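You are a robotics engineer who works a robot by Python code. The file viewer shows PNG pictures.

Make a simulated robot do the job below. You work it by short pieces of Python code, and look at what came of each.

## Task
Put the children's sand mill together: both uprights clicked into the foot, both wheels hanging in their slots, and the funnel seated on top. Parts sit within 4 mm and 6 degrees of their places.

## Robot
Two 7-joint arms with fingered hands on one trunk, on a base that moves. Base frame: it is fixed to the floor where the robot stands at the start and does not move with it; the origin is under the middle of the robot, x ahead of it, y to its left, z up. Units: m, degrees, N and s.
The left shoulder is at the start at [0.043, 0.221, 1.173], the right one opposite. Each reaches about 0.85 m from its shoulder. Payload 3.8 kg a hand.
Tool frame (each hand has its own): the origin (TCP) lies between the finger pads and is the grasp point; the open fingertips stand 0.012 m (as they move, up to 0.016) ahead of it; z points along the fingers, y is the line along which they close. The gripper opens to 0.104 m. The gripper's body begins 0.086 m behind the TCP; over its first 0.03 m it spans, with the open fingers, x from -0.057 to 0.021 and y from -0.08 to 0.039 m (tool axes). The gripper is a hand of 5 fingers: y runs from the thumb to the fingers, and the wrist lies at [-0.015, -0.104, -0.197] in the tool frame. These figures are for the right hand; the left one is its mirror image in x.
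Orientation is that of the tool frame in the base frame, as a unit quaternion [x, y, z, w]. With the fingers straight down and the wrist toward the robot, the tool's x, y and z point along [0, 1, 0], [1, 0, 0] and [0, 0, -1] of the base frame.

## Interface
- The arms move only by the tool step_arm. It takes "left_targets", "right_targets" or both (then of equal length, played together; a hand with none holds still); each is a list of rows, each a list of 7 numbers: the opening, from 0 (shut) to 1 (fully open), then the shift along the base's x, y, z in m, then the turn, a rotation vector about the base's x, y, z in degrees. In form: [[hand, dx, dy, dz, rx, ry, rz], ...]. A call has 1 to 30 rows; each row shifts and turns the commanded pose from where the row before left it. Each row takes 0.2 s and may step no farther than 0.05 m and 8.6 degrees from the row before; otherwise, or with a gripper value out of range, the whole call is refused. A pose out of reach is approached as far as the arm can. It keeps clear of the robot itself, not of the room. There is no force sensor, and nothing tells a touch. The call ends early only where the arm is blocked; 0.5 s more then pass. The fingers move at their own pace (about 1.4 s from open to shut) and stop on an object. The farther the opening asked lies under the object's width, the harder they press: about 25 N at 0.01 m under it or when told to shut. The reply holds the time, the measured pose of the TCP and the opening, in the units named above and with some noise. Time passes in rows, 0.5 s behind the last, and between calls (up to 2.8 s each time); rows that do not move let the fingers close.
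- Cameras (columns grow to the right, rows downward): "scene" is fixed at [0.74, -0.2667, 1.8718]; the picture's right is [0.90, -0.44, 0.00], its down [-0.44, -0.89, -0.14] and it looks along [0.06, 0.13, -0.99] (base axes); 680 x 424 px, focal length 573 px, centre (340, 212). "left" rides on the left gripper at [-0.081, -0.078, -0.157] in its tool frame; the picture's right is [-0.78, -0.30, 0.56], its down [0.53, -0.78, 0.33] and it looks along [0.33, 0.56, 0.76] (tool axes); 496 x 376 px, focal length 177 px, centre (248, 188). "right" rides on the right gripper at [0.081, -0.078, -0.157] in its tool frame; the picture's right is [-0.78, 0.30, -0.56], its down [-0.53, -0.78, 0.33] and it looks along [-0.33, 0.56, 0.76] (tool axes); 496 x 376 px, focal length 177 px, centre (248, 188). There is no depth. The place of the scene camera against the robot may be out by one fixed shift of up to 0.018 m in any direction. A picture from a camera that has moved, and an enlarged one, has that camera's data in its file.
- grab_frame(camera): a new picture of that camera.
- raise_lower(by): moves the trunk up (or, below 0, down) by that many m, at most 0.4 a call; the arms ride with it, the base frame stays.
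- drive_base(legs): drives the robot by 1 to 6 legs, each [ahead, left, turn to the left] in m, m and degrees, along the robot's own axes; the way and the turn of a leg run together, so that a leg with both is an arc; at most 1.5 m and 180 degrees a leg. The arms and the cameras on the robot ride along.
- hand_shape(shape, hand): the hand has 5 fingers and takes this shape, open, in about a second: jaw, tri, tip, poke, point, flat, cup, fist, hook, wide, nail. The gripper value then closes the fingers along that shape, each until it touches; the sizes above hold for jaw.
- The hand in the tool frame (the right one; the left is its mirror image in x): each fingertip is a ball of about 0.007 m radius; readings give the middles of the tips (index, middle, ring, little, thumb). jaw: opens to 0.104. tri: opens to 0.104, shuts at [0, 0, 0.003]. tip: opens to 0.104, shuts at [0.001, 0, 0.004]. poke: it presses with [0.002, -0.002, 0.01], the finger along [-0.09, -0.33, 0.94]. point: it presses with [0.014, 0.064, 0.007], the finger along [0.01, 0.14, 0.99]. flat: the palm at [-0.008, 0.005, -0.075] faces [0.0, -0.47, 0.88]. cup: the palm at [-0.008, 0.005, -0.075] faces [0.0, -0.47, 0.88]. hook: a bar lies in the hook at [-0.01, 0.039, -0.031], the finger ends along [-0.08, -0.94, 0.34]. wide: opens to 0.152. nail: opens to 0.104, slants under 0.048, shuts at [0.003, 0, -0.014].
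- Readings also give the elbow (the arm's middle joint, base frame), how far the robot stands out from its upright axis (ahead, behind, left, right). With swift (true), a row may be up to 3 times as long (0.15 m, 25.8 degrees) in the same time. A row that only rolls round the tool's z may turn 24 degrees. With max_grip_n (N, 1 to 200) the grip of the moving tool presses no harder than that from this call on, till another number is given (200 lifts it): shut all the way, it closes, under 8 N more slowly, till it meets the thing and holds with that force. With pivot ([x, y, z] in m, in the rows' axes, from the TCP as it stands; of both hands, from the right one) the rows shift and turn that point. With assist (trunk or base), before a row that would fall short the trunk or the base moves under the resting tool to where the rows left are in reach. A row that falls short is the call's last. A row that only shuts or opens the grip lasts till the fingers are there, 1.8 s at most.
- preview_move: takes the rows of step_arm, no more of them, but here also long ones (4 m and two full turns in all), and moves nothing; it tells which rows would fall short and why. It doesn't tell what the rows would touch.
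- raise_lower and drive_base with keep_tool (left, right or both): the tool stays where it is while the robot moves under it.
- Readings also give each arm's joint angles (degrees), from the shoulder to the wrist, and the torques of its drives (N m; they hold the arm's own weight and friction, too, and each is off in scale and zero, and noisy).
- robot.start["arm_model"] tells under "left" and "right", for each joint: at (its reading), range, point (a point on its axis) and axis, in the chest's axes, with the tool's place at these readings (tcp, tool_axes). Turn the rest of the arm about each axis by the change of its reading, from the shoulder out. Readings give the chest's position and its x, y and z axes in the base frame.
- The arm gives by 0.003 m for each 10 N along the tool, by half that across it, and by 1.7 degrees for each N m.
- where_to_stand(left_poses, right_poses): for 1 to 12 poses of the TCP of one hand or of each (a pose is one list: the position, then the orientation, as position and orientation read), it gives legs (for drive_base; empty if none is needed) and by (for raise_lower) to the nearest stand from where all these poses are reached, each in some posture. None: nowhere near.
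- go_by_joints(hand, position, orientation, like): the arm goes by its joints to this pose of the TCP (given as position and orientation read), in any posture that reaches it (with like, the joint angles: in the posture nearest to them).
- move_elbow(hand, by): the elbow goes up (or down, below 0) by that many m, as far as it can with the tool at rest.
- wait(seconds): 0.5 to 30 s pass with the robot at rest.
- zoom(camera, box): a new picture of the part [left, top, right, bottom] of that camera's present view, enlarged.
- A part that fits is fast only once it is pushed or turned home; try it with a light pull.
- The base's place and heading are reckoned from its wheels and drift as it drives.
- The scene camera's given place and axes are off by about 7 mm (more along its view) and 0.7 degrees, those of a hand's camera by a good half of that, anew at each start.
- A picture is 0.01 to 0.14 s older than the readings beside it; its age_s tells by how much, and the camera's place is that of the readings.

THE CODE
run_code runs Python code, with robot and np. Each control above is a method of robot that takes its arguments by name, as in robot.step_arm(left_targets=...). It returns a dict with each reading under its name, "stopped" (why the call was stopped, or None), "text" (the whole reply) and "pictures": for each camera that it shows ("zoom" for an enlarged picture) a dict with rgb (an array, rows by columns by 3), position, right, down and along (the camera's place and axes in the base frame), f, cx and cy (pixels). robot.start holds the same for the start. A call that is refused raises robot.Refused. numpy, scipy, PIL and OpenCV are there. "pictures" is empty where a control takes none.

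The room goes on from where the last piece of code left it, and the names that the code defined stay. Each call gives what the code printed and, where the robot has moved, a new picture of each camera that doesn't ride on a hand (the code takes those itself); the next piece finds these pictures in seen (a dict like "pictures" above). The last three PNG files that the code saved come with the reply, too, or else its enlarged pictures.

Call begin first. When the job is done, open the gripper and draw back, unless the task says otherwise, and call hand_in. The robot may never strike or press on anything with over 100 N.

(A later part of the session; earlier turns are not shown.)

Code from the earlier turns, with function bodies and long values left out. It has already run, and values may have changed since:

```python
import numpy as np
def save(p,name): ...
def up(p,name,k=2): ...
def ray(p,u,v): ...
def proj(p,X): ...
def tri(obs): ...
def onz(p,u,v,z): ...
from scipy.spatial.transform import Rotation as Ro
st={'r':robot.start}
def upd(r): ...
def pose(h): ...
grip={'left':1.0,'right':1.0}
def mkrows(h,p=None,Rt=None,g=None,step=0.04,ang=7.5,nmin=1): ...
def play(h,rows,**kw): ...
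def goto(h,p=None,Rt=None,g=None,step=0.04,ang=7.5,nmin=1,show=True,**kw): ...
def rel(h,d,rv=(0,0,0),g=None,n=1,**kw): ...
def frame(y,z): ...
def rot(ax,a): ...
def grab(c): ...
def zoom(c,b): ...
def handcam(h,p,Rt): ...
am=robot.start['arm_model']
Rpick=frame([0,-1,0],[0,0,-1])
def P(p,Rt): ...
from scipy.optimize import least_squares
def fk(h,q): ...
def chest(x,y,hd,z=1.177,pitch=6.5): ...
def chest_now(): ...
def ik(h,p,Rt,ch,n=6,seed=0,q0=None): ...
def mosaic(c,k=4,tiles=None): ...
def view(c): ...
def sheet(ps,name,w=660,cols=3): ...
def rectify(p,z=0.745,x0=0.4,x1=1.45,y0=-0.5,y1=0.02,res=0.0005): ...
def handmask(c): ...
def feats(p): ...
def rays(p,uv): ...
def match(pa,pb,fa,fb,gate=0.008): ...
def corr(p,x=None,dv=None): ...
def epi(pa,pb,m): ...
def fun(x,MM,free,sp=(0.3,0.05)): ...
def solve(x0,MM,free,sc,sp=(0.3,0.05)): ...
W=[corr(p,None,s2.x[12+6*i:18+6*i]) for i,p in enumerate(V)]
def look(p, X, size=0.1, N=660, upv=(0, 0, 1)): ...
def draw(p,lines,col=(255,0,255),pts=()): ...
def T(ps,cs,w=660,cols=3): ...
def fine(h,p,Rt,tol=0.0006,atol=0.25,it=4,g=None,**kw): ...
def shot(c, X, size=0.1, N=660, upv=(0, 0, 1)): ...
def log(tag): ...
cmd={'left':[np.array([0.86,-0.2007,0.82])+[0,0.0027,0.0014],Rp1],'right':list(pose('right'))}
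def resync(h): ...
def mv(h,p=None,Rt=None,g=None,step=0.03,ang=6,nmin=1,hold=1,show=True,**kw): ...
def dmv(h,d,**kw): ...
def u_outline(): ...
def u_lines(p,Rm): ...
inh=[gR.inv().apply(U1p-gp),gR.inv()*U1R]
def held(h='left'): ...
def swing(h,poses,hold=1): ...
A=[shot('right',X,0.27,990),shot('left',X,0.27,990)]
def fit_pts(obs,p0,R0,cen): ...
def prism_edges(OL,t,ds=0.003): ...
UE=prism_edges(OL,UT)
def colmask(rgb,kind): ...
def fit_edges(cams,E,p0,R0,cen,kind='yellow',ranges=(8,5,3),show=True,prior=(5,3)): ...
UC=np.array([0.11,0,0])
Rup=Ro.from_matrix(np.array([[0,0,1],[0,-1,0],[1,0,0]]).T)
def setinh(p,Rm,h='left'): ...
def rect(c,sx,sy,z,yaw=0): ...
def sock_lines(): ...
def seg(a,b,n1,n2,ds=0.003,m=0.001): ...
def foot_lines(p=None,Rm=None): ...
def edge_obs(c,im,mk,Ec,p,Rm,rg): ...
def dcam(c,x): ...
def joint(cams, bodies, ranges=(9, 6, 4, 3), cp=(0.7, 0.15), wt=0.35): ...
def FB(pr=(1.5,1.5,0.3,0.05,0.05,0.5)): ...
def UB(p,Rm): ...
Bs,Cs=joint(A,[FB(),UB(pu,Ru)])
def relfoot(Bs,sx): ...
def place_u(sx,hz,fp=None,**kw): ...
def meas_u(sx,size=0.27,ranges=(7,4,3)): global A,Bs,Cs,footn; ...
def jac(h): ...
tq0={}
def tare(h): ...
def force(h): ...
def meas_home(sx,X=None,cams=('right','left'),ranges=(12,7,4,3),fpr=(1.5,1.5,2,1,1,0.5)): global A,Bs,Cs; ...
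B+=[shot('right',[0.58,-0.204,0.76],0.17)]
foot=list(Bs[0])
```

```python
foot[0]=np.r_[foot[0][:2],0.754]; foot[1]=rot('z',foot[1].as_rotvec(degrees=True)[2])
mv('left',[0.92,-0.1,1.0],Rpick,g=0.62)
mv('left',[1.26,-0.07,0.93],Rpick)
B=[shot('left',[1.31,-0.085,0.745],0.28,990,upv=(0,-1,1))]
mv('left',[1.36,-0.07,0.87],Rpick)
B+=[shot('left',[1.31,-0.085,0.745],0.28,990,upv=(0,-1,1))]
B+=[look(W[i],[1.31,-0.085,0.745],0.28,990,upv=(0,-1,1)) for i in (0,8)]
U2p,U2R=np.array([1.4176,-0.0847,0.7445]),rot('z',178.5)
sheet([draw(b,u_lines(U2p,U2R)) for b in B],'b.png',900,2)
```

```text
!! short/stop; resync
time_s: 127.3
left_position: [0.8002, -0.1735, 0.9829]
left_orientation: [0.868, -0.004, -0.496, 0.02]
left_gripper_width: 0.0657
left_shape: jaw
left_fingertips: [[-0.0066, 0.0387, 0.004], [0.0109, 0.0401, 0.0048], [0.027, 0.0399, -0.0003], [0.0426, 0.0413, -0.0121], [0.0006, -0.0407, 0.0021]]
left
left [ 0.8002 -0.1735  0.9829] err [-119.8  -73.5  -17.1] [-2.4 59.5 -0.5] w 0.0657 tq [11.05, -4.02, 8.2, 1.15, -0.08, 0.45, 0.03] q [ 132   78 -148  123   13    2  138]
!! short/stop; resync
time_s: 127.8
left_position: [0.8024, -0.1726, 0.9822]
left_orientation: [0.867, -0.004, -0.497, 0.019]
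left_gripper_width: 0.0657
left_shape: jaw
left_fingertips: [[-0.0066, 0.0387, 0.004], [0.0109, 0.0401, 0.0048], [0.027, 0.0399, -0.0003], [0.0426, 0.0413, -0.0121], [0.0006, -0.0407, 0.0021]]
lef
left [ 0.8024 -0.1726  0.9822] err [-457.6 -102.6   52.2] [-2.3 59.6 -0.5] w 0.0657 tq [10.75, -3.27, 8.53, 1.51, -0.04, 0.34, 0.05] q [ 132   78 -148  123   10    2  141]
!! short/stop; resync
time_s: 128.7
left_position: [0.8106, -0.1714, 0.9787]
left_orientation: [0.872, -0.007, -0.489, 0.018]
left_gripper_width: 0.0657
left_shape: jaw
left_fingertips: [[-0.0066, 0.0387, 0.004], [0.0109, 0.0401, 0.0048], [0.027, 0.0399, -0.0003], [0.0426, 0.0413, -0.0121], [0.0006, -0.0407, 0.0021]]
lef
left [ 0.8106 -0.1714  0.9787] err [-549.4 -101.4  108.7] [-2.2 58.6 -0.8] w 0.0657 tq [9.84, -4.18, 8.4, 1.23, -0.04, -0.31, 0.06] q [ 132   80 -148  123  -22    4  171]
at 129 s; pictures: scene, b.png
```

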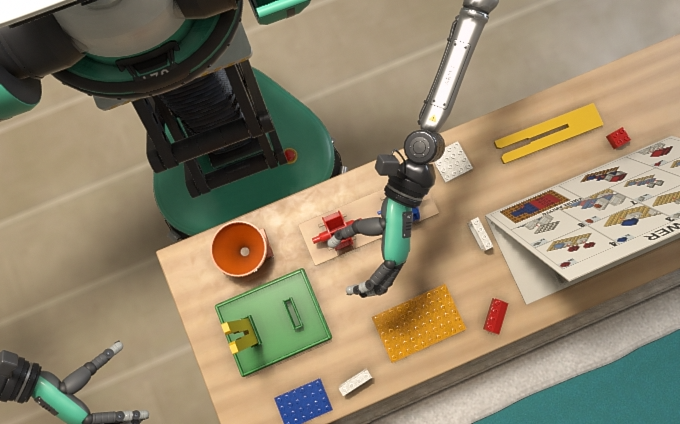

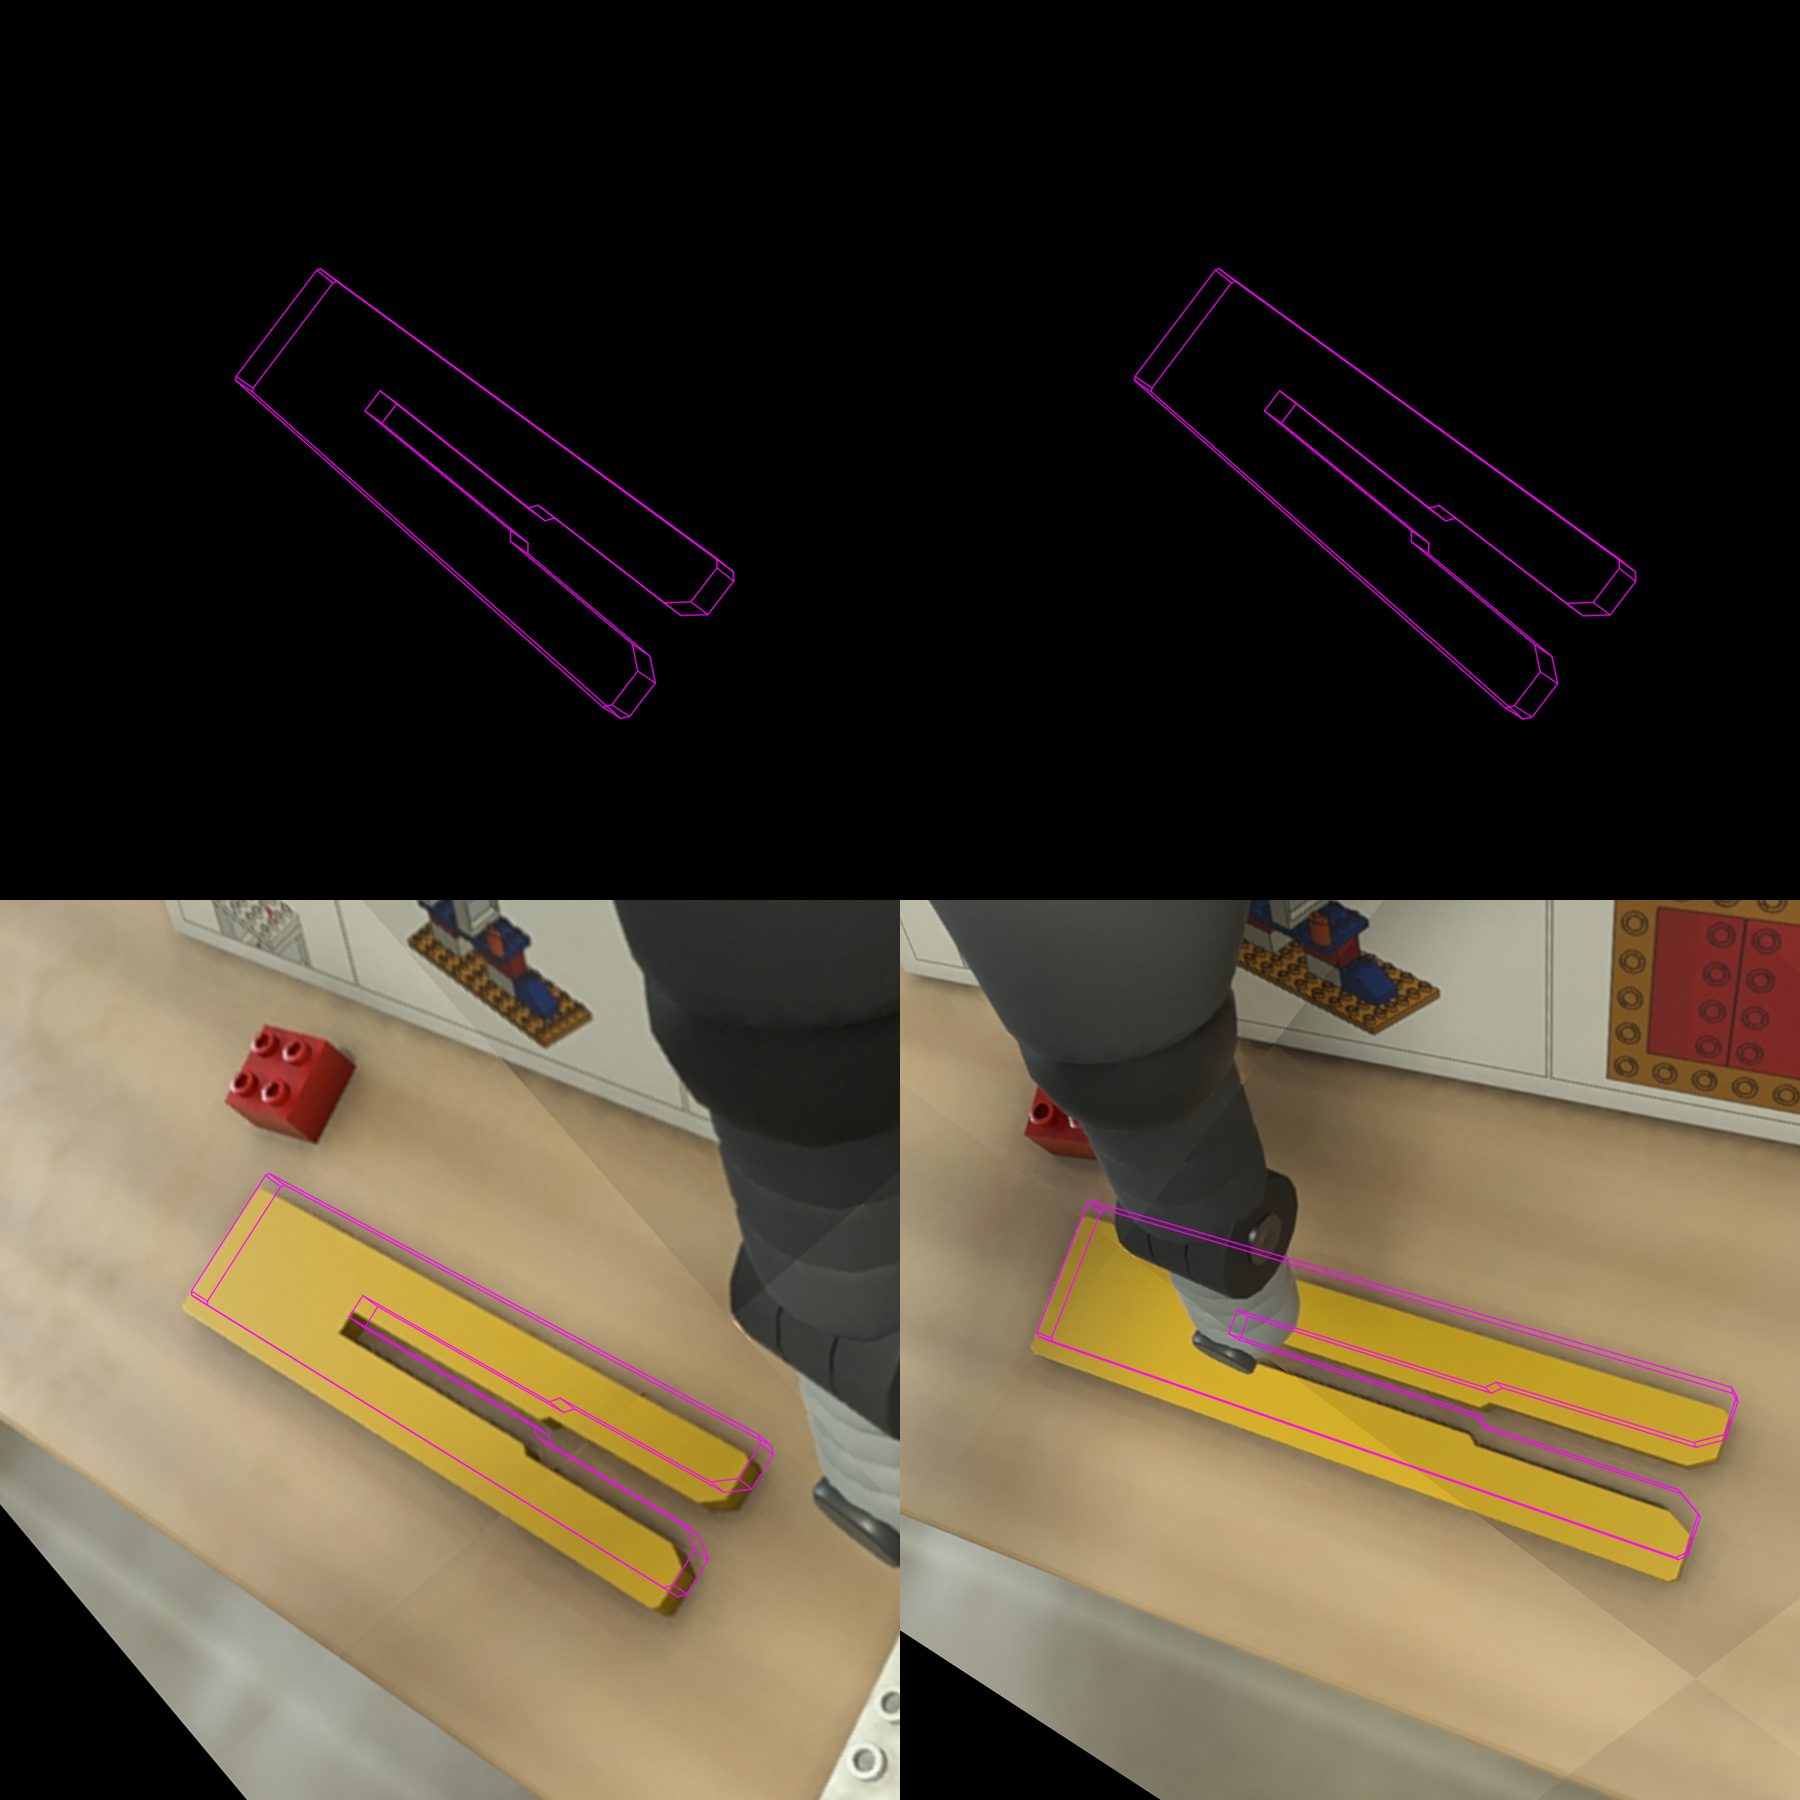

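```python
class Short(Exception): pass
def mv(h,p=None,Rt=None,g=None,step=0.03,ang=6,nmin=1,hold=1,show=True,tol=0.012,**kw):
    p0,R0=cmd[h]; p=p0 if p is None else np.array(p,float); Rt=R0 if Rt is None else Rt
    dp=p-p0; rv=(Rt*R0.inv()).as_rotvec(degrees=True)
    n=int(max(nmin,np.ceil(np.linalg.norm(dp)/step-1e-6),np.ceil(np.linalg.norm(rv)/ang-1e-6)))
    gg=float(grip[h] if g is None else g)
    rows=[[gg]+(dp/n).tolist()+(rv/n).tolist()]*n+[[gg,0,0,0,0,0,0]]*hold
    r=play(h,rows,**kw); cmd[h]=[p,Rt]
    p1,R1=pose(h); e=(p1-p)*1000; a=(R1*Rt.inv()).as_rotvec(degrees=True)
    if show: print(h,p1,'err',np.round(e,1),np.round(a,1),'w',r[h+'_gripper_width'],'q',np.round(r[h+'_joint angles']).astype(int))
    if r.get('stopped') or np.linalg.norm(e)>tol*1000 or np.linalg.norm(a)>4:
        resync(h); raise Short(str(r.get('stopped'))+' '+str([l for l in r['text'].split('\n') if 'short' in l]))
    return r
def jpath(h,q1,n=8):
    q0=np.array(st['r'][h+'_joint angles']);c,C=chest_now()
    for t in np.linspace(0,1,n+1):
        p,Rm,pts=fk(h,q0+(np.array(q1)-q0)*t);print(np.round(C@p+c,3),'wrist',np.round(C@pts[5]+c,3),'elbow',np.round(C@pts[3]+c,3))
def gbj(h,p,Rt,like):
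    r=upd(robot.go_by_joints(hand=h,position=[float(x) for x in p],orientation=Rt.as_quat().tolist(),like=[float(x) for x in like]))
    cmd[h]=[np.array(p,float),Rt];p1,R1=pose(h)
    print(h,p1,'err',np.round((p1-p)*1000,1),np.round((R1*Rt.inv()).as_rotvec(degrees=True),1),'q',np.round(r[h+'_joint angles']).astype(int));return r
print(st['r']['left_joint angles'],st['r']['left_elbow'])
for o in ik('left',[1.0,-0.1,1.03],Rpick,chest_now(),n=6,q0=[60,75,-60,125,60,-70,45]): print(round(o[0],2),round(o[1]),np.round(o[2]),np.round(o[3],2))
o=ik('left',[1.0,-0.1,1.03],Rpick,chest_now(),n=1,q0=[60,75,-60,125,60,-70,45])[0];ql=o[2];jpath('left',ql)
```

```text
[132.2, 79.7, -147.8, 122.6, -21.6, 4.1, 170.8] [1.1715, 0.1769, 1.1912]
0.0 8 [  50.  112.  -38.  136.  -98.   54. -138.] [1.17 0.29 1.26]
0.0 8 [ 65. 107. -50. 136.  79. -60.  41.] [1.18 0.29 1.22]
0.0 7 [ -8.  66.  35. 137.  65. -89.  32.] [1.16 0.25 1.07]
[ 0.811 -0.171  0.979] wrist [ 0.987 -0.063  1.065] elbow [1.173 0.178 1.192]
[ 0.821 -0.199  1.013] wrist [ 0.983 -0.06   1.08 ] elbow [1.176 0.188 1.18 ]
[ 0.848 -0.219  1.035] wrist [ 0.986 -0.055  1.097] elbow [1.179 0.201 1.172]
[ 0.883 -0.23   1.045] wrist [ 0.994 -0.048  1.115] elbow [1.181 0.217 1.168]
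[ 0.92  -0.227  1.046] wrist [ 1.003 -0.039  1.136] elbow [1.183 0.234 1.169]
[ 0.954 -0.211  1.041] wrist [ 1.012 -0.029  1.157] elbow [1.184 0.251 1.175]
[ 0.979 -0.183  1.035] wrist [ 1.018 -0.018  1.18 ] elbow [1.184 0.267 1.187]
[ 0.994 -0.145  1.03 ] wrist [ 1.02  -0.006  1.204] elbow [1.182 0.28  1.203]
[ 1.   -0.1   1.03] wrist [1.015 0.004 1.227] elbow [1.178 0.291 1.223]
at 129 s; pictures: none, as the robot has not moved
```

```python
gbj('left',[1.0,-0.1,1.03],Rpick,ql)
mv('left',[1.26,-0.07,0.93],Rpick)
B=[shot('left',[1.31,-0.08,0.745],0.28,990,upv=(0,-1,1))]
mv('left',[1.262,-0.075,0.84],Rpick,hold=2)
B+=[shot('left',[1.29,-0.08,0.745],0.24,990,upv=(0,-1,1))]
B+=[look(W[i],[1.31,-0.08,0.745],0.28,990,upv=(0,-1,1)) for i in (0,8)]
U2p,U2R=np.array([1.4182,-0.0795,0.7445]),rot('z',178.0)
Bs,Cs=joint(B,[dict(E=UE,p=U2p,R=U2R,cen=UC,kind='yellow',prior=[5,5,1,0.2,0.2,3])],ranges=(12,7,4,3))
U2p,U2R=Bs[0];print(U2p,U2R.as_euler('xyz',degrees=True))
sheet([draw(b,u_lines(U2p,U2R)) for b in Cs],'b.png',900,2)
```

```text
left [ 0.9992 -0.0993  1.0293] err [-0.8  0.7 -0.7] [0.1 0.1 0. ] q [ 64 107 -49 137  80 -60  41]
left [ 1.2598 -0.0705  0.9291] err [-0.2 -0.5 -0.9] [0.1 0.1 0. ] w 0.0658 q [ 69 116 -81 100 114 -38 -23]
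left [ 1.2614 -0.0753  0.8397] err [-0.6 -0.3 -0.3] [0.1 0.1 0. ] w 0.0658 q [ 68 108 -93  94 117 -25 -29]
n [352, 291, 236, 237] med 0.26 cams [ 0.07  0.01 -0.13  0.03 -0.02  0.01 -0.16 -0.41 -0.3  -0.05  0.05  0.04  0.18  0.21 -0.06  0.08 -0.06 -0.05 -0.08  0.19  0.2   0.07 -0.03  0.04]
[ 1.4179 -0.0785  0.7449] [  0.0956  -0.1266 178.2137]
at 136 s; pictures: scene, b.png
```

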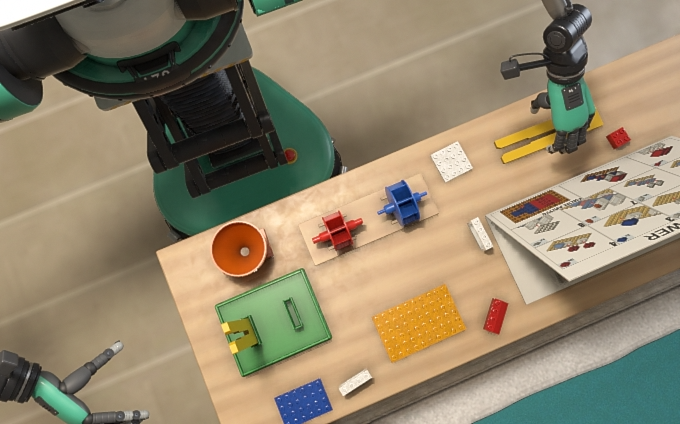

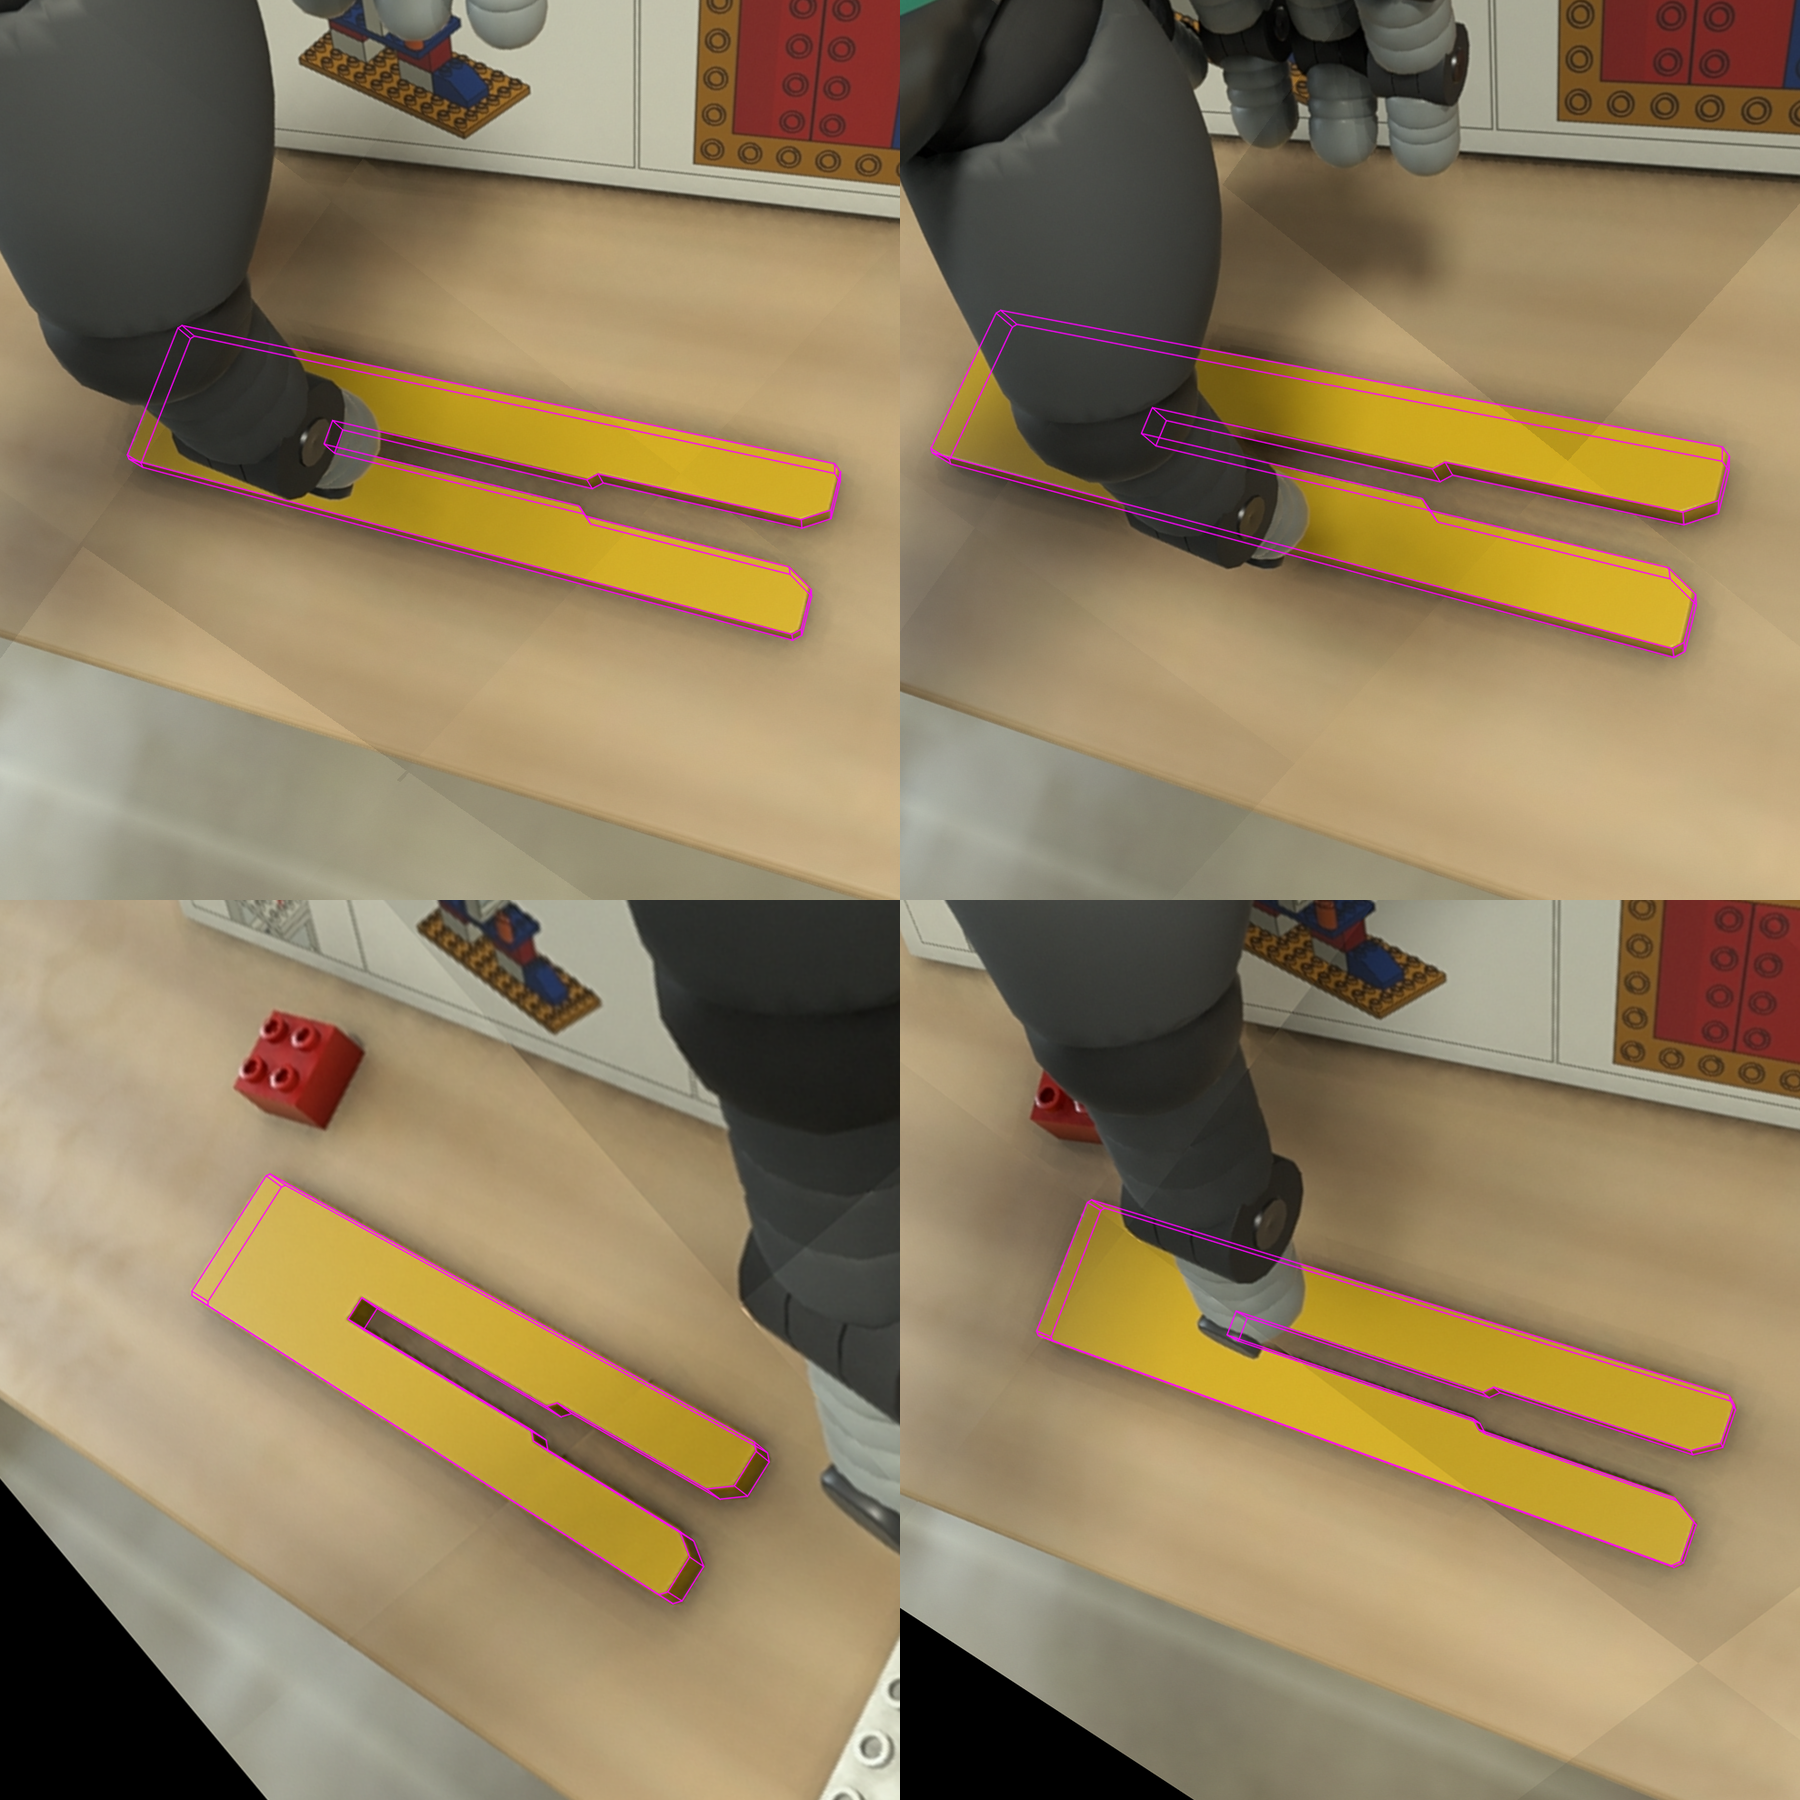

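```python
Rp2=rot('z',-1.8)*Rpick
G2=U2p+U2R.apply([0.148,0,0]);print(G2)
def interp(way,n):
    out=[]
    for (p0,R0_),(p1,R1) in zip(way[:-1],way[1:]):
        rv=(R1*R0_.inv()).as_rotvec()
        for t in np.arange(1,n+1)/n: out.append((np.array(p0)+(np.array(p1)-np.array(p0))*t,Ro.from_rotvec(rv*t)*R0_))
    return out
def rows_of(h,poses):
    rows=[];p0,R0_=cmd[h]
    for p,Rt in poses:
        rows.append([float(grip[h])]+(np.array(p)-p0).tolist()+(Rt*R0_.inv()).as_rotvec(degrees=True).tolist()); p0,R0_=np.array(p),Rt
    return rows
def pv(h,poses): print(robot.preview_move(**{h+'_targets':rows_of(h,poses)})['text'].split('\n')[0])
way=[([G2[0],G2[1],0.785],Rp2),([1.17,-0.09,0.93],rot('y',30)*Rpick),([1.03,-0.14,1.01],rot('y',58)*Rpick),([0.85,-0.2,1.01],rot('y',80)*Rpick)]
pv('left',[([G2[0],G2[1],0.75],Rp2)]+way+[([0.70,-0.204,0.95],rot('y',80)*Rpick),([0.70,-0.204,0.90],rot('y',80)*Rpick)])
mv('left',[G2[0],G2[1],0.79],Rp2,step=0.015)
mv('left',[G2[0],G2[1],0.76],Rp2,step=0.006,hold=2);tare('left')
for z in (0.756,0.754,0.7525,0.7512,0.7502):
    r=mv('left',[G2[0],G2[1],z],hold=2); F_=force('left');print(F_)
    if F_[2]>3: break
A=[shot('left',[G2[0],G2[1],0.75],0.12,upv=(0,-1,1))];sheet(A,'a.png')
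```

```text
[ 1.27   -0.0739  0.7452]
left hand would fall short: row 5, 6, 7 (row 5: joint 3, 5 at its end (1 is at the shoulder); short by 0.077 m and 10.0 degrees; another posture of the arm reaches the last pose; with assist the robot looks for a place from which the rows are in reach)
left [ 1.2701 -0.0748  0.7897] err [ 0.1 -0.9 -0.3] [ 0.1  0.2 -0. ] w 0.0658 q [  73  102 -104   86  131  -22  -45]
left [ 1.27   -0.0735  0.7583] err [ 0.   0.4 -1.7] [ 0.   0.2 -0. ] w 0.0658 q [  76   98 -110   83  140  -18  -54]
left [ 1.2704 -0.074   0.7548] err [ 0.4 -0.1 -1.2] [ 0.   0.2 -0. ] w 0.0658 q [  76   98 -111   82  141  -18  -55]
[0.2 0.9 1.4]
left [ 1.2703 -0.0736  0.7529] err [ 0.3  0.3 -1.1] [ 0.1  0.1 -0. ] w 0.0658 q [  76   97 -112   82  142  -18  -56]
[ 0.2 -0.   0.1]
left [ 1.2701 -0.0728  0.7519] err [ 0.1  1.1 -0.6] [ 0.   0.2 -0. ] w 0.0658 q [  76   97 -112   82  143  -18  -57]
[0.3 0.1 1.2]
left [ 1.2701 -0.0732  0.7516] err [0.1 0.7 0.4] [ 0.   0.1 -0. ] w 0.0657 q [  76   97 -112   82  143  -18  -57]
[ 0.4 -0.3  2.9]
left [ 1.2693 -0.0742  0.7527] err [-0.7 -0.3  2.5] [-0.1  0.1 -0. ] w 0.0657 q [  76   97 -113   82  144  -18  -58]
[ 0.6 -0.4  4.7]
at 142 s; pictures: scene, a.png
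```

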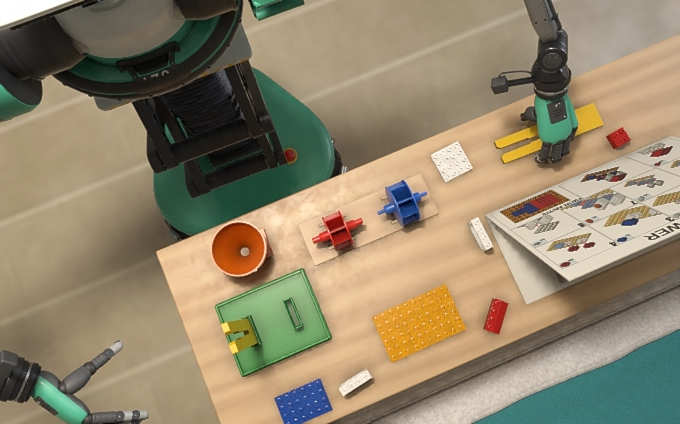

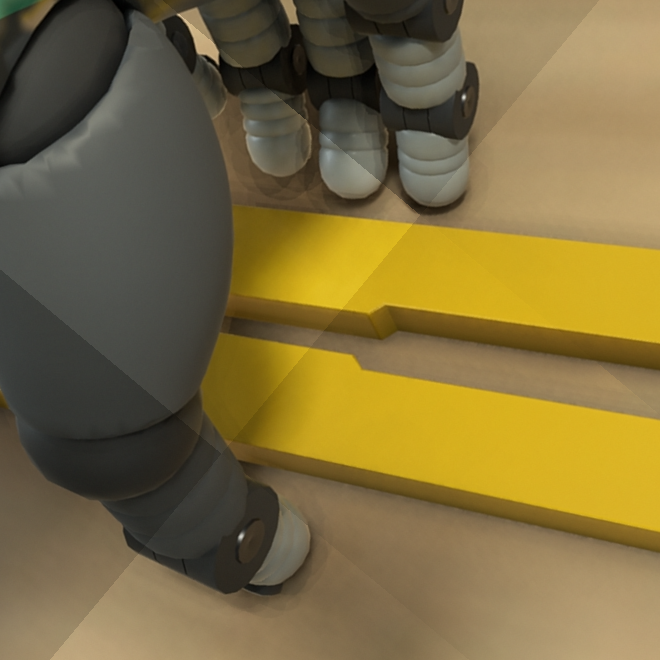

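```python
mv('left',[G2[0],G2[1],0.80],step=0.015)
print(st['r']['left_elbow'])
r=upd(robot.move_elbow(hand='left',by=-0.15));print(r['left_joint angles'],r['left_elbow'],r['left_position'],r['chest position'])
tail=[([0.70,-0.204,0.95],rot('y',80)*Rpick),([0.70,-0.204,0.90],rot('y',80)*Rpick)]
pv('left',[([G2[0],G2[1],0.75],Rp2)]+way+tail)
```

```text
left [ 1.2689 -0.0737  0.7998] err [-1.1  0.2 -0.2] [ 0.  0. -0.] w 0.0658 q [  72  103 -101   88  128  -22  -43]
[1.1872, 0.281, 1.1798]
[149.0, 125.5, -140.4, 87.5, 80.7, -52.4, -30.6] [1.1414, 0.3231, 1.037] [1.2702, -0.0729, 0.7995] [0.6703, 0.3032, 1.1768]
left hand would fall short: row 5, 6, 7 (row 5: joint 3, 5 at its end (1 is at the shoulder); short by 0.078 m and 10.0 degrees; another posture of the arm reaches the last pose; with assist the robot looks for a place from which the rows are in reach)
at 146 s; pictures: scene
```

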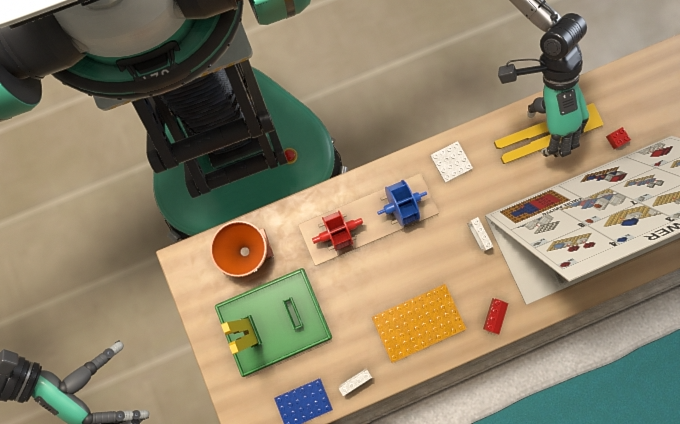

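```python
def ikfix(h,p,Rt,q0,j,val,ch=None):
    c,C=chest_now() if ch is None else ch; pl=C.T@(np.array(p)-c); Rl=C.T@Rt.as_matrix(); rg=np.array(am[h]['range'])
    def f(q):
        pp,Rm,_=fk(h,q); return np.r_[(pp-pl)*100,Ro.from_matrix(Rm@Rl.T).as_rotvec()*20,0.1*(q[j]-val)]
    s=least_squares(f,np.clip(q0,rg[:,0]+.5,rg[:,1]-.5),bounds=(rg[:,0],rg[:,1]),max_nfev=60)
    return np.linalg.norm(s.fun),s.x,C@fk(h,s.x)[2][3]+c
for z in (0.85,0.75):
    q=np.array([72,103,-101,88,128,-22,-43.])
    for v in (60,45,30,15,0,-15,-30):
        e,q,el=ikfix('left',[G2[0],G2[1],z],Rp2,q,0,v);print(z,round(e,2),np.round(q),np.round(el,2))
```

```text
0.85 0.0 [ 60. 108. -86.  92. 127. -26. -39.] [1.18 0.29 1.21]
0.85 0.0 [ 45. 109. -76.  92. 138. -23. -46.] [1.18 0.28 1.23]
0.85 0.0 [ 30. 110. -66.  92. 153. -20. -57.] [1.17 0.27 1.25]
0.85 0.49 [ 18. 112. -59.  92. 164. -19. -63.] [1.17 0.25 1.26]
0.85 1.56 [ 11. 113. -53.  91. 164. -19. -61.] [1.17 0.24 1.27]
0.85 2.68 [  5. 114. -48.  90. 164. -19. -59.] [1.16 0.22 1.27]
0.85 3.83 [ -0. 115. -44.  90. 164. -19. -57.] [1.16 0.21 1.27]
0.75 0.0 [ 60.  96. -99.  81. 152. -16. -64.] [1.18 0.25 1.17]
0.75 0.0 [ 45.  96. -86.  81. 159. -16. -69.] [1.18 0.24 1.17]
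0.75 0.07 [ 30.  96. -73.  81. 164. -15. -73.] [1.18 0.24 1.18]
0.75 0.46 [ 16.  96. -60.  81. 164. -15. -71.] [1.18 0.23 1.18]
0.75 0.9 [  3.  97. -47.  80. 164. -15. -70.] [1.18 0.22 1.18]
0.75 1.41 [-10.  97. -35.  79. 164. -16. -69.] [1.18 0.22 1.18]
0.75 1.97 [-23.  96. -22.  76. 164. -18. -69.] [1.18 0.21 1.18]
at 146 s; pictures: none, as the robot has not moved
```

```python
r=upd(robot.move_elbow(hand='left',by=0.16));print(r['left_joint angles'],r['left_elbow'],r['left_position'])
for o in ik('left',[G2[0],G2[1],0.75],Rp2,chest_now(),n=16,seed=3): print(round(o[0],2),round(o[1]),np.round(o[2]),np.round(o[3],2))
ry_=lambda t: rot('y',t)*Rpick
start=[([G2[0],G2[1],0.75],Rp2),([G2[0],G2[1],0.785],Rp2)]
ways={'flat':[([1.1,-0.1,0.93],ry_(0)),([0.9,-0.2,0.93],ry_(0)),([0.84,-0.2,0.95],ry_(45)),([0.8,-0.2,0.97],ry_(80))],
'20':[([1.15,-0.1,0.93],ry_(20)),([0.9,-0.2,0.95],ry_(20)),([0.84,-0.2,0.96],ry_(45)),([0.8,-0.2,0.97],ry_(80))],
'30':[([1.15,-0.12,0.93],ry_(30)),([0.9,-0.2,0.96],ry_(30)),([0.84,-0.2,0.96],ry_(45)),([0.8,-0.2,0.97],ry_(80))],
'40':[([1.15,-0.12,0.95],ry_(40)),([0.84,-0.2,0.97],ry_(45)),([0.8,-0.2,0.97],ry_(80))]}
for k_,w in ways.items():
    print(k_,end=' ');pv('left',start+w+tail)
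```

```text
[59.7, 102.8, -91.8, 87.7, 135.7, -20.5, -47.8] [1.1824, 0.2734, 1.1917] [1.2696, -0.0734, 0.7995]
0.0 52 [-11.  39.  40.  82.  64. -63. -41.] [1.09 0.29 0.96]
0.0 52 [-11.  39.  40.  82.  64. -63. -41.] [1.09 0.29 0.96]
0.0 50 [ -8.  36.  42.  82.  61. -65. -43.] [1.08 0.28 0.95]
0.0 48 [ -1.  99. -47.  82.   8.  15.  89.] [1.18 0.22 1.19]
0.0 48 [ -1.  99. -47.  82.   8.  15.  89.] [1.18 0.22 1.19]
0.0 48 [ -1.  99. -47.  82.   8.  15.  89.] [1.18 0.22 1.19]
0.0 48 [ -1.  99. -47.  82.   8.  15.  89.] [1.18 0.22 1.19]
0.0 48 [ -3.  99. -45.  82.  10.  15.  87.] [1.18 0.22 1.19]
0.0 34 [ -32.  109.  -29.   82. -128.  -21. -123.] [1.17 0.17 1.22]
0.0 34 [ -32.  109.  -29.   82. -128.  -21. -123.] [1.17 0.17 1.22]
0.0 27 [ 27.  13.  70.  82.  20. -88. -69.] [0.98 0.15 0.91]
0.0 21 [ 92.  23. 126.  82. 128.  72.  57.] [ 1.02 -0.01  1.13]
0.0 20 [ 93.  24. 127.  82. 126.  71.  56.] [ 1.02 -0.01  1.14]
0.0 20 [ 93.  24. 127.  82. 126.  71.  56.] [ 1.02 -0.01  1.14]
0.0 19 [  75.   97. -112.   82.  145.  -17.  -59.] [1.18 0.26 1.16]
0.0 19 [  75.   97. -112.   82.  145.  -17.  -59.] [1.18 0.26 1.16]
flat every row is in reach
20 every row is in reach
30 every row is in reach
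40 every row is in reach
at 149 s; pictures: scene
```

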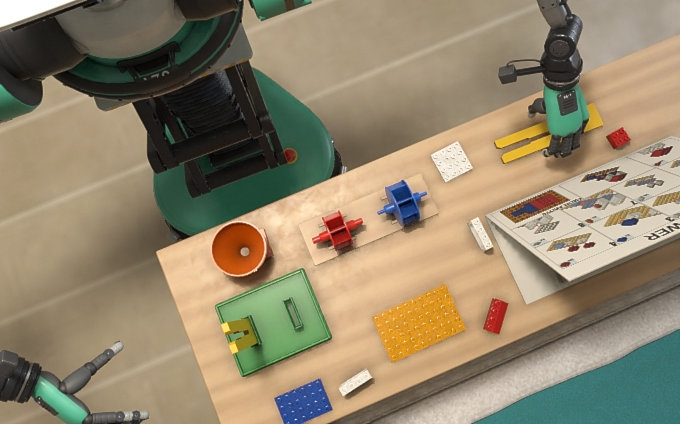

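```python
mv('left',[G2[0],G2[1],0.758],Rp2,step=0.014,hold=2);tare('left')
r=mv('left',[G2[0],G2[1],0.7508],step=0.003,hold=3);print(force('left'))
pv('left',start[1:]+ways['30']+tail)
for g in (0.52,0.45,0.35,0.0):
    r=mv('left',g=g,hold=2)
print(r['left_fingertips'],force('left'))
a_,b_=pose('left');inh[0]=b_.inv().apply(U2p-a_);inh[1]=b_.inv()*U2R
A=[shot('left',[G2[0],G2[1],0.75],0.16,upv=(0,-1,1))]
r=dmv('left',[0,0,0.024],step=0.006,hold=1); print(r['left_fingertips'])
A+=[draw(shot('left',[G2[0],G2[1],0.77],0.16,upv=(0,-1,1)),u_lines(*held()))]
sheet(A,'a.png')
pv('left',start[1:]+ways['30']+tail)
```

```text
left [ 1.2706 -0.0745  0.7579] err [ 0.6 -0.6 -0.1] [-0.1  0.  -0. ] w 0.0658 q [  64   98 -101   83  147  -17  -59]
left [ 1.2705 -0.0744  0.7517] err [ 0.5 -0.5  0.9] [ 0.   0.1 -0.1] w 0.0658 q [  64   97 -102   82  150  -17  -62]
[-0.1 -0.3  2.1]
every row is in reach
left [ 1.2707 -0.0747  0.7517] err [ 0.7 -0.8  0.9] [ 0.   0.1 -0.1] w 0.0489 q [  64   97 -102   82  149  -17  -62]
left [ 1.2706 -0.0744  0.752 ] err [ 0.6 -0.5  1.2] [-0.2  0.1  0.1] w 0.0462 q [  64   97 -102   82  149  -17  -62]
left [ 1.2707 -0.0744  0.7518] err [ 0.7 -0.5  1. ] [-0.2  0.1  0.1] w 0.0422 q [  64   97 -102   82  150  -17  -62]
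left [ 1.2703 -0.0744  0.7518] err [ 0.3 -0.5  1. ] [-0.1  0.1 -0.1] w 0.0401 q [  64   97 -102   82  149  -17  -62]
[[-0.0046, 0.0293, 0.0041], [0.0116, 0.0292, 0.0035], [0.029, 0.029, 0.0001], [0.0427, 0.0245, -0.0118], [-0.0007, -0.0305, 0.003]] [ 0.2 -0.6  3.2]
left [ 1.2699 -0.0742  0.7747] err [-0.1 -0.3 -0.1] [ 0.   0.2 -0. ] w 0.0396 q [ 62 100 -97  85 141 -18 -54]
[[-0.0046, 0.0293, 0.0041], [0.0116, 0.0292, 0.0035], [0.0279, 0.0265, -0.0001], [0.0427, 0.0245, -0.0118], [-0.0004, -0.0294, 0.0035]]
every row is in reach
at 157 s; pictures: scene, a.png
```

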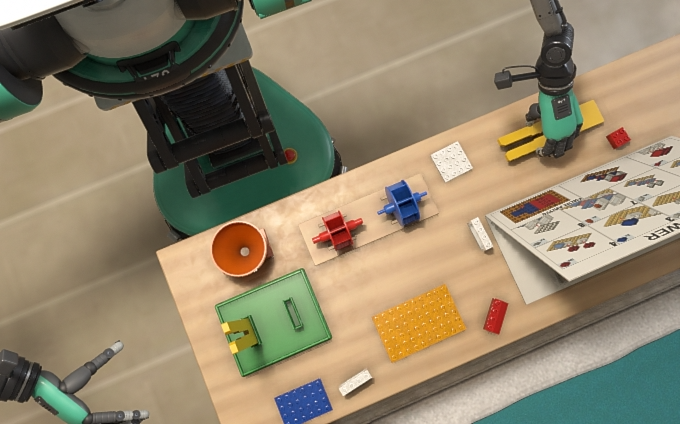

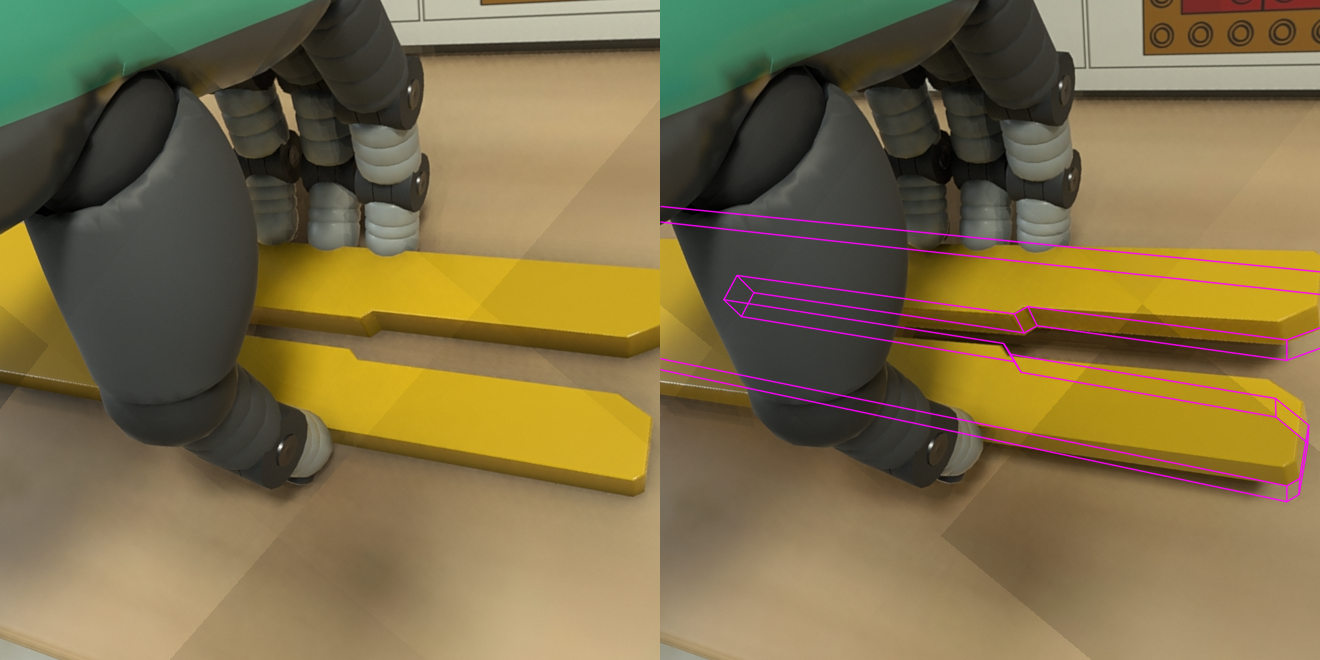

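```python
w=[tuple(cmd['left']),([G2[0]-0.005,G2[1],0.80],Rp2)]
path=interp(w,3)+interp([w[1],ways['30'][0]],9)+interp(ways['30'][:2],12)+interp(ways['30'][1:3],5)
pv('left',path)
swing('left',path)
X=held()[0]+held()[1].apply([0.11,0,0])
A=[shot('right',X,0.26),shot('left',X,0.26,upv=(0,-1,1))]
sheet([draw(a,u_lines(*held())) for a in A],'a.png')
```

```text
every row is in reach
left [ 0.8402 -0.2004  0.9601] err [ 0.2 -0.4  0.1] [0.  0.1 0. ] w 0.0386 q [ 54  79 -59 117  87 -28  49] elbow [1.1697, 0.1761, 1.1315]
at 163 s; pictures: scene, a.png
```

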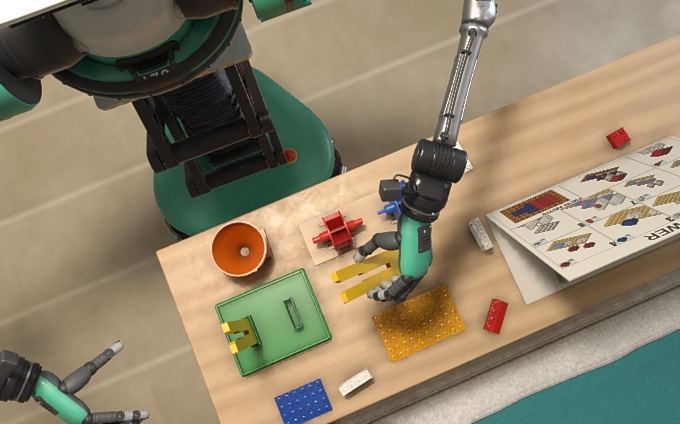

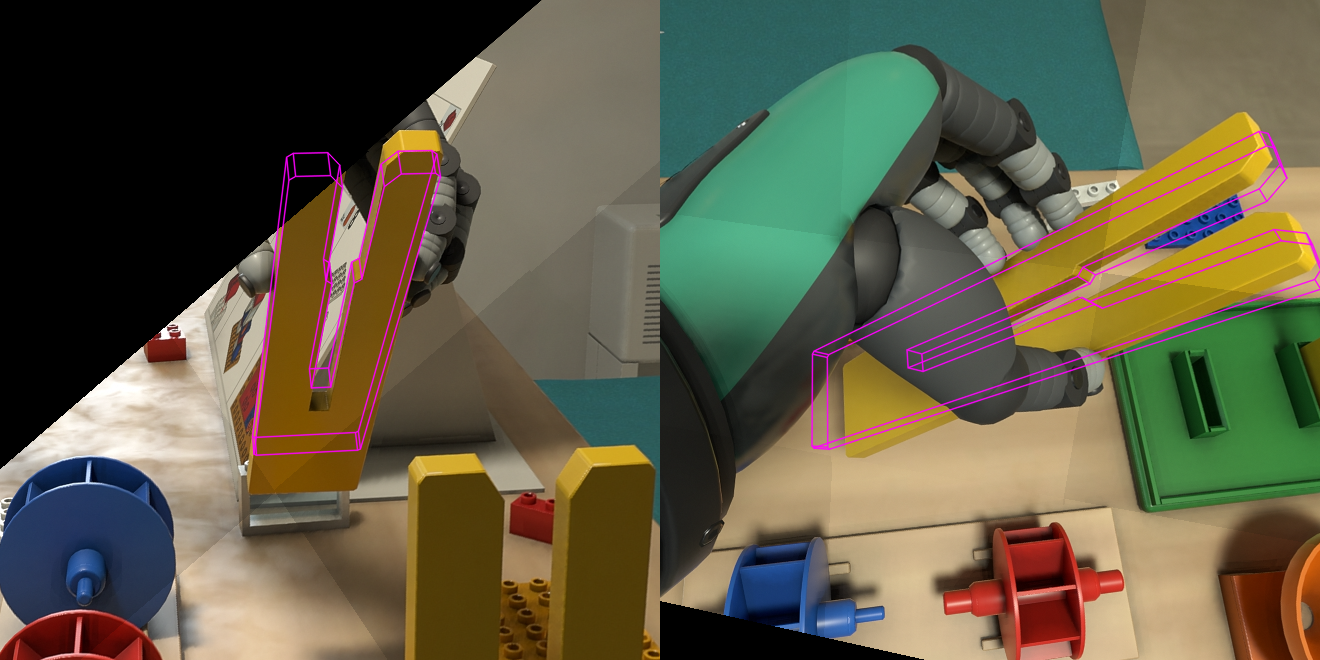

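```python
path=interp([tuple(cmd['left']),([0.78,-0.204,0.97],ry_(81))],12)
pv('left',path+tail)
swing('left',path)
Rv=rot('y',-45)*Rpick;pvw=[0.46,-0.09,0.90]
for o in ik('right',pvw,Rv,chest_now(),n=10,seed=1): print(round(o[0],2),round(o[1]),np.round(o[2]),np.round(o[3],2))
resync('right');print(st['r']['right_joint angles'])
pv('right',[(pvw,Rv)])
```

```text
every row is in reach
left [ 0.7805 -0.2041  0.9693] err [ 0.5 -0.1 -0.7] [ 0.2 -0.2 -0.1] w 0.0386 q [ 21  62 -33 109 141 -19   0] elbow [1.1368, 0.1858, 1.0312]
0.0 16 [ -17.  110.  -13.  128. -111.   -7. -110.] [0.17 0.22 1.25]
0.01 16 [ -6.  14.  20. 128.  61. -81.  14.] [0.37 0.31 0.89]
0.0 16 [-12.  31.  16. 128.  70. -66.  21.] [0.29 0.33 0.93]
0.0 16 [-16.  42.  14. 128.  74. -56.  25.] [0.25 0.33 0.97]
0.0 16 [  46.   93.  -69.  128.  -80.   11. -151.] [0.15 0.27 1.17]
0.0 16 [ 35.  94. -58. 128. 101. -11.  28.] [0.15 0.27 1.17]
0.0 16 [-15. 107. -14. 128.  54.   4.  83.] [0.17 0.23 1.24]
0.0 16 [-15. 107. -14. 128.  54.   4.  83.] [0.17 0.23 1.24]
0.0 16 [-15. 107. -14. 128.  54.   4.  83.] [0.17 0.23 1.24]
0.0 0 [127. -16. 147. 128. 122.  86.  80.] [0.5  0.01 1.3 ]
[-66.2, 105.5, 47.0, 100.9, 164.0, -20.6, -21.4]
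every row is in reach
at 166 s; pictures: scene
```

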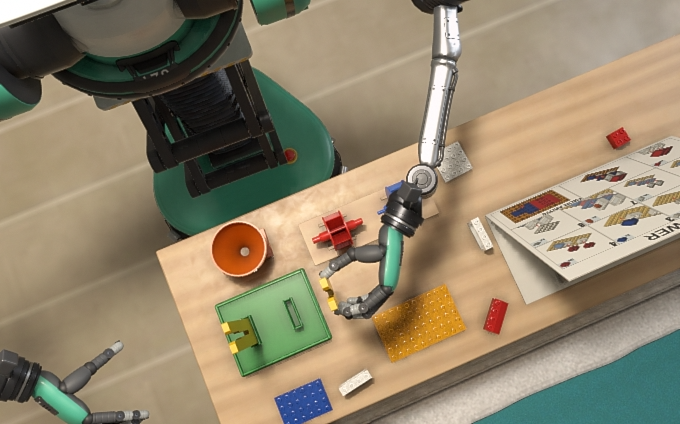

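```python
mv('right',pvw,Rv)
mv('left',[0.715,-0.204,0.95],step=0.015,hold=2)
# first guess of the in-hand pose: like the first upright (sag 8 deg)
a_,b_=pose('left');R_guess=rot('x',2)*rot('y',-1.5)*Rup
p_guess=a_+[-0.006,0,0]-R_guess.apply([0.148,0,0])
X=a_+[0,0,-0.045]
A=[shot('right',X,0.29,990),shot('left',X,0.29,990)]
sheet([draw(draw(a,u_lines(p_guess,R_guess)),foot_lines(),(255,255,255)) for a in A],'a.png',990,2)
```

```text
right [ 0.4618 -0.0886  0.9013] err [1.8 1.4 1.3] [ 0.  -0.1 -0.1] w 0.1034 q [-37  78  19 128  89 -22  33]
left [ 0.7133 -0.205   0.9497] err [-1.7 -1.  -0.3] [ 0.2 -0.2 -0.1] w 0.0388 q [ 30  55 -47 108 132 -10   6]
at 169 s; pictures: scene, a.png
```

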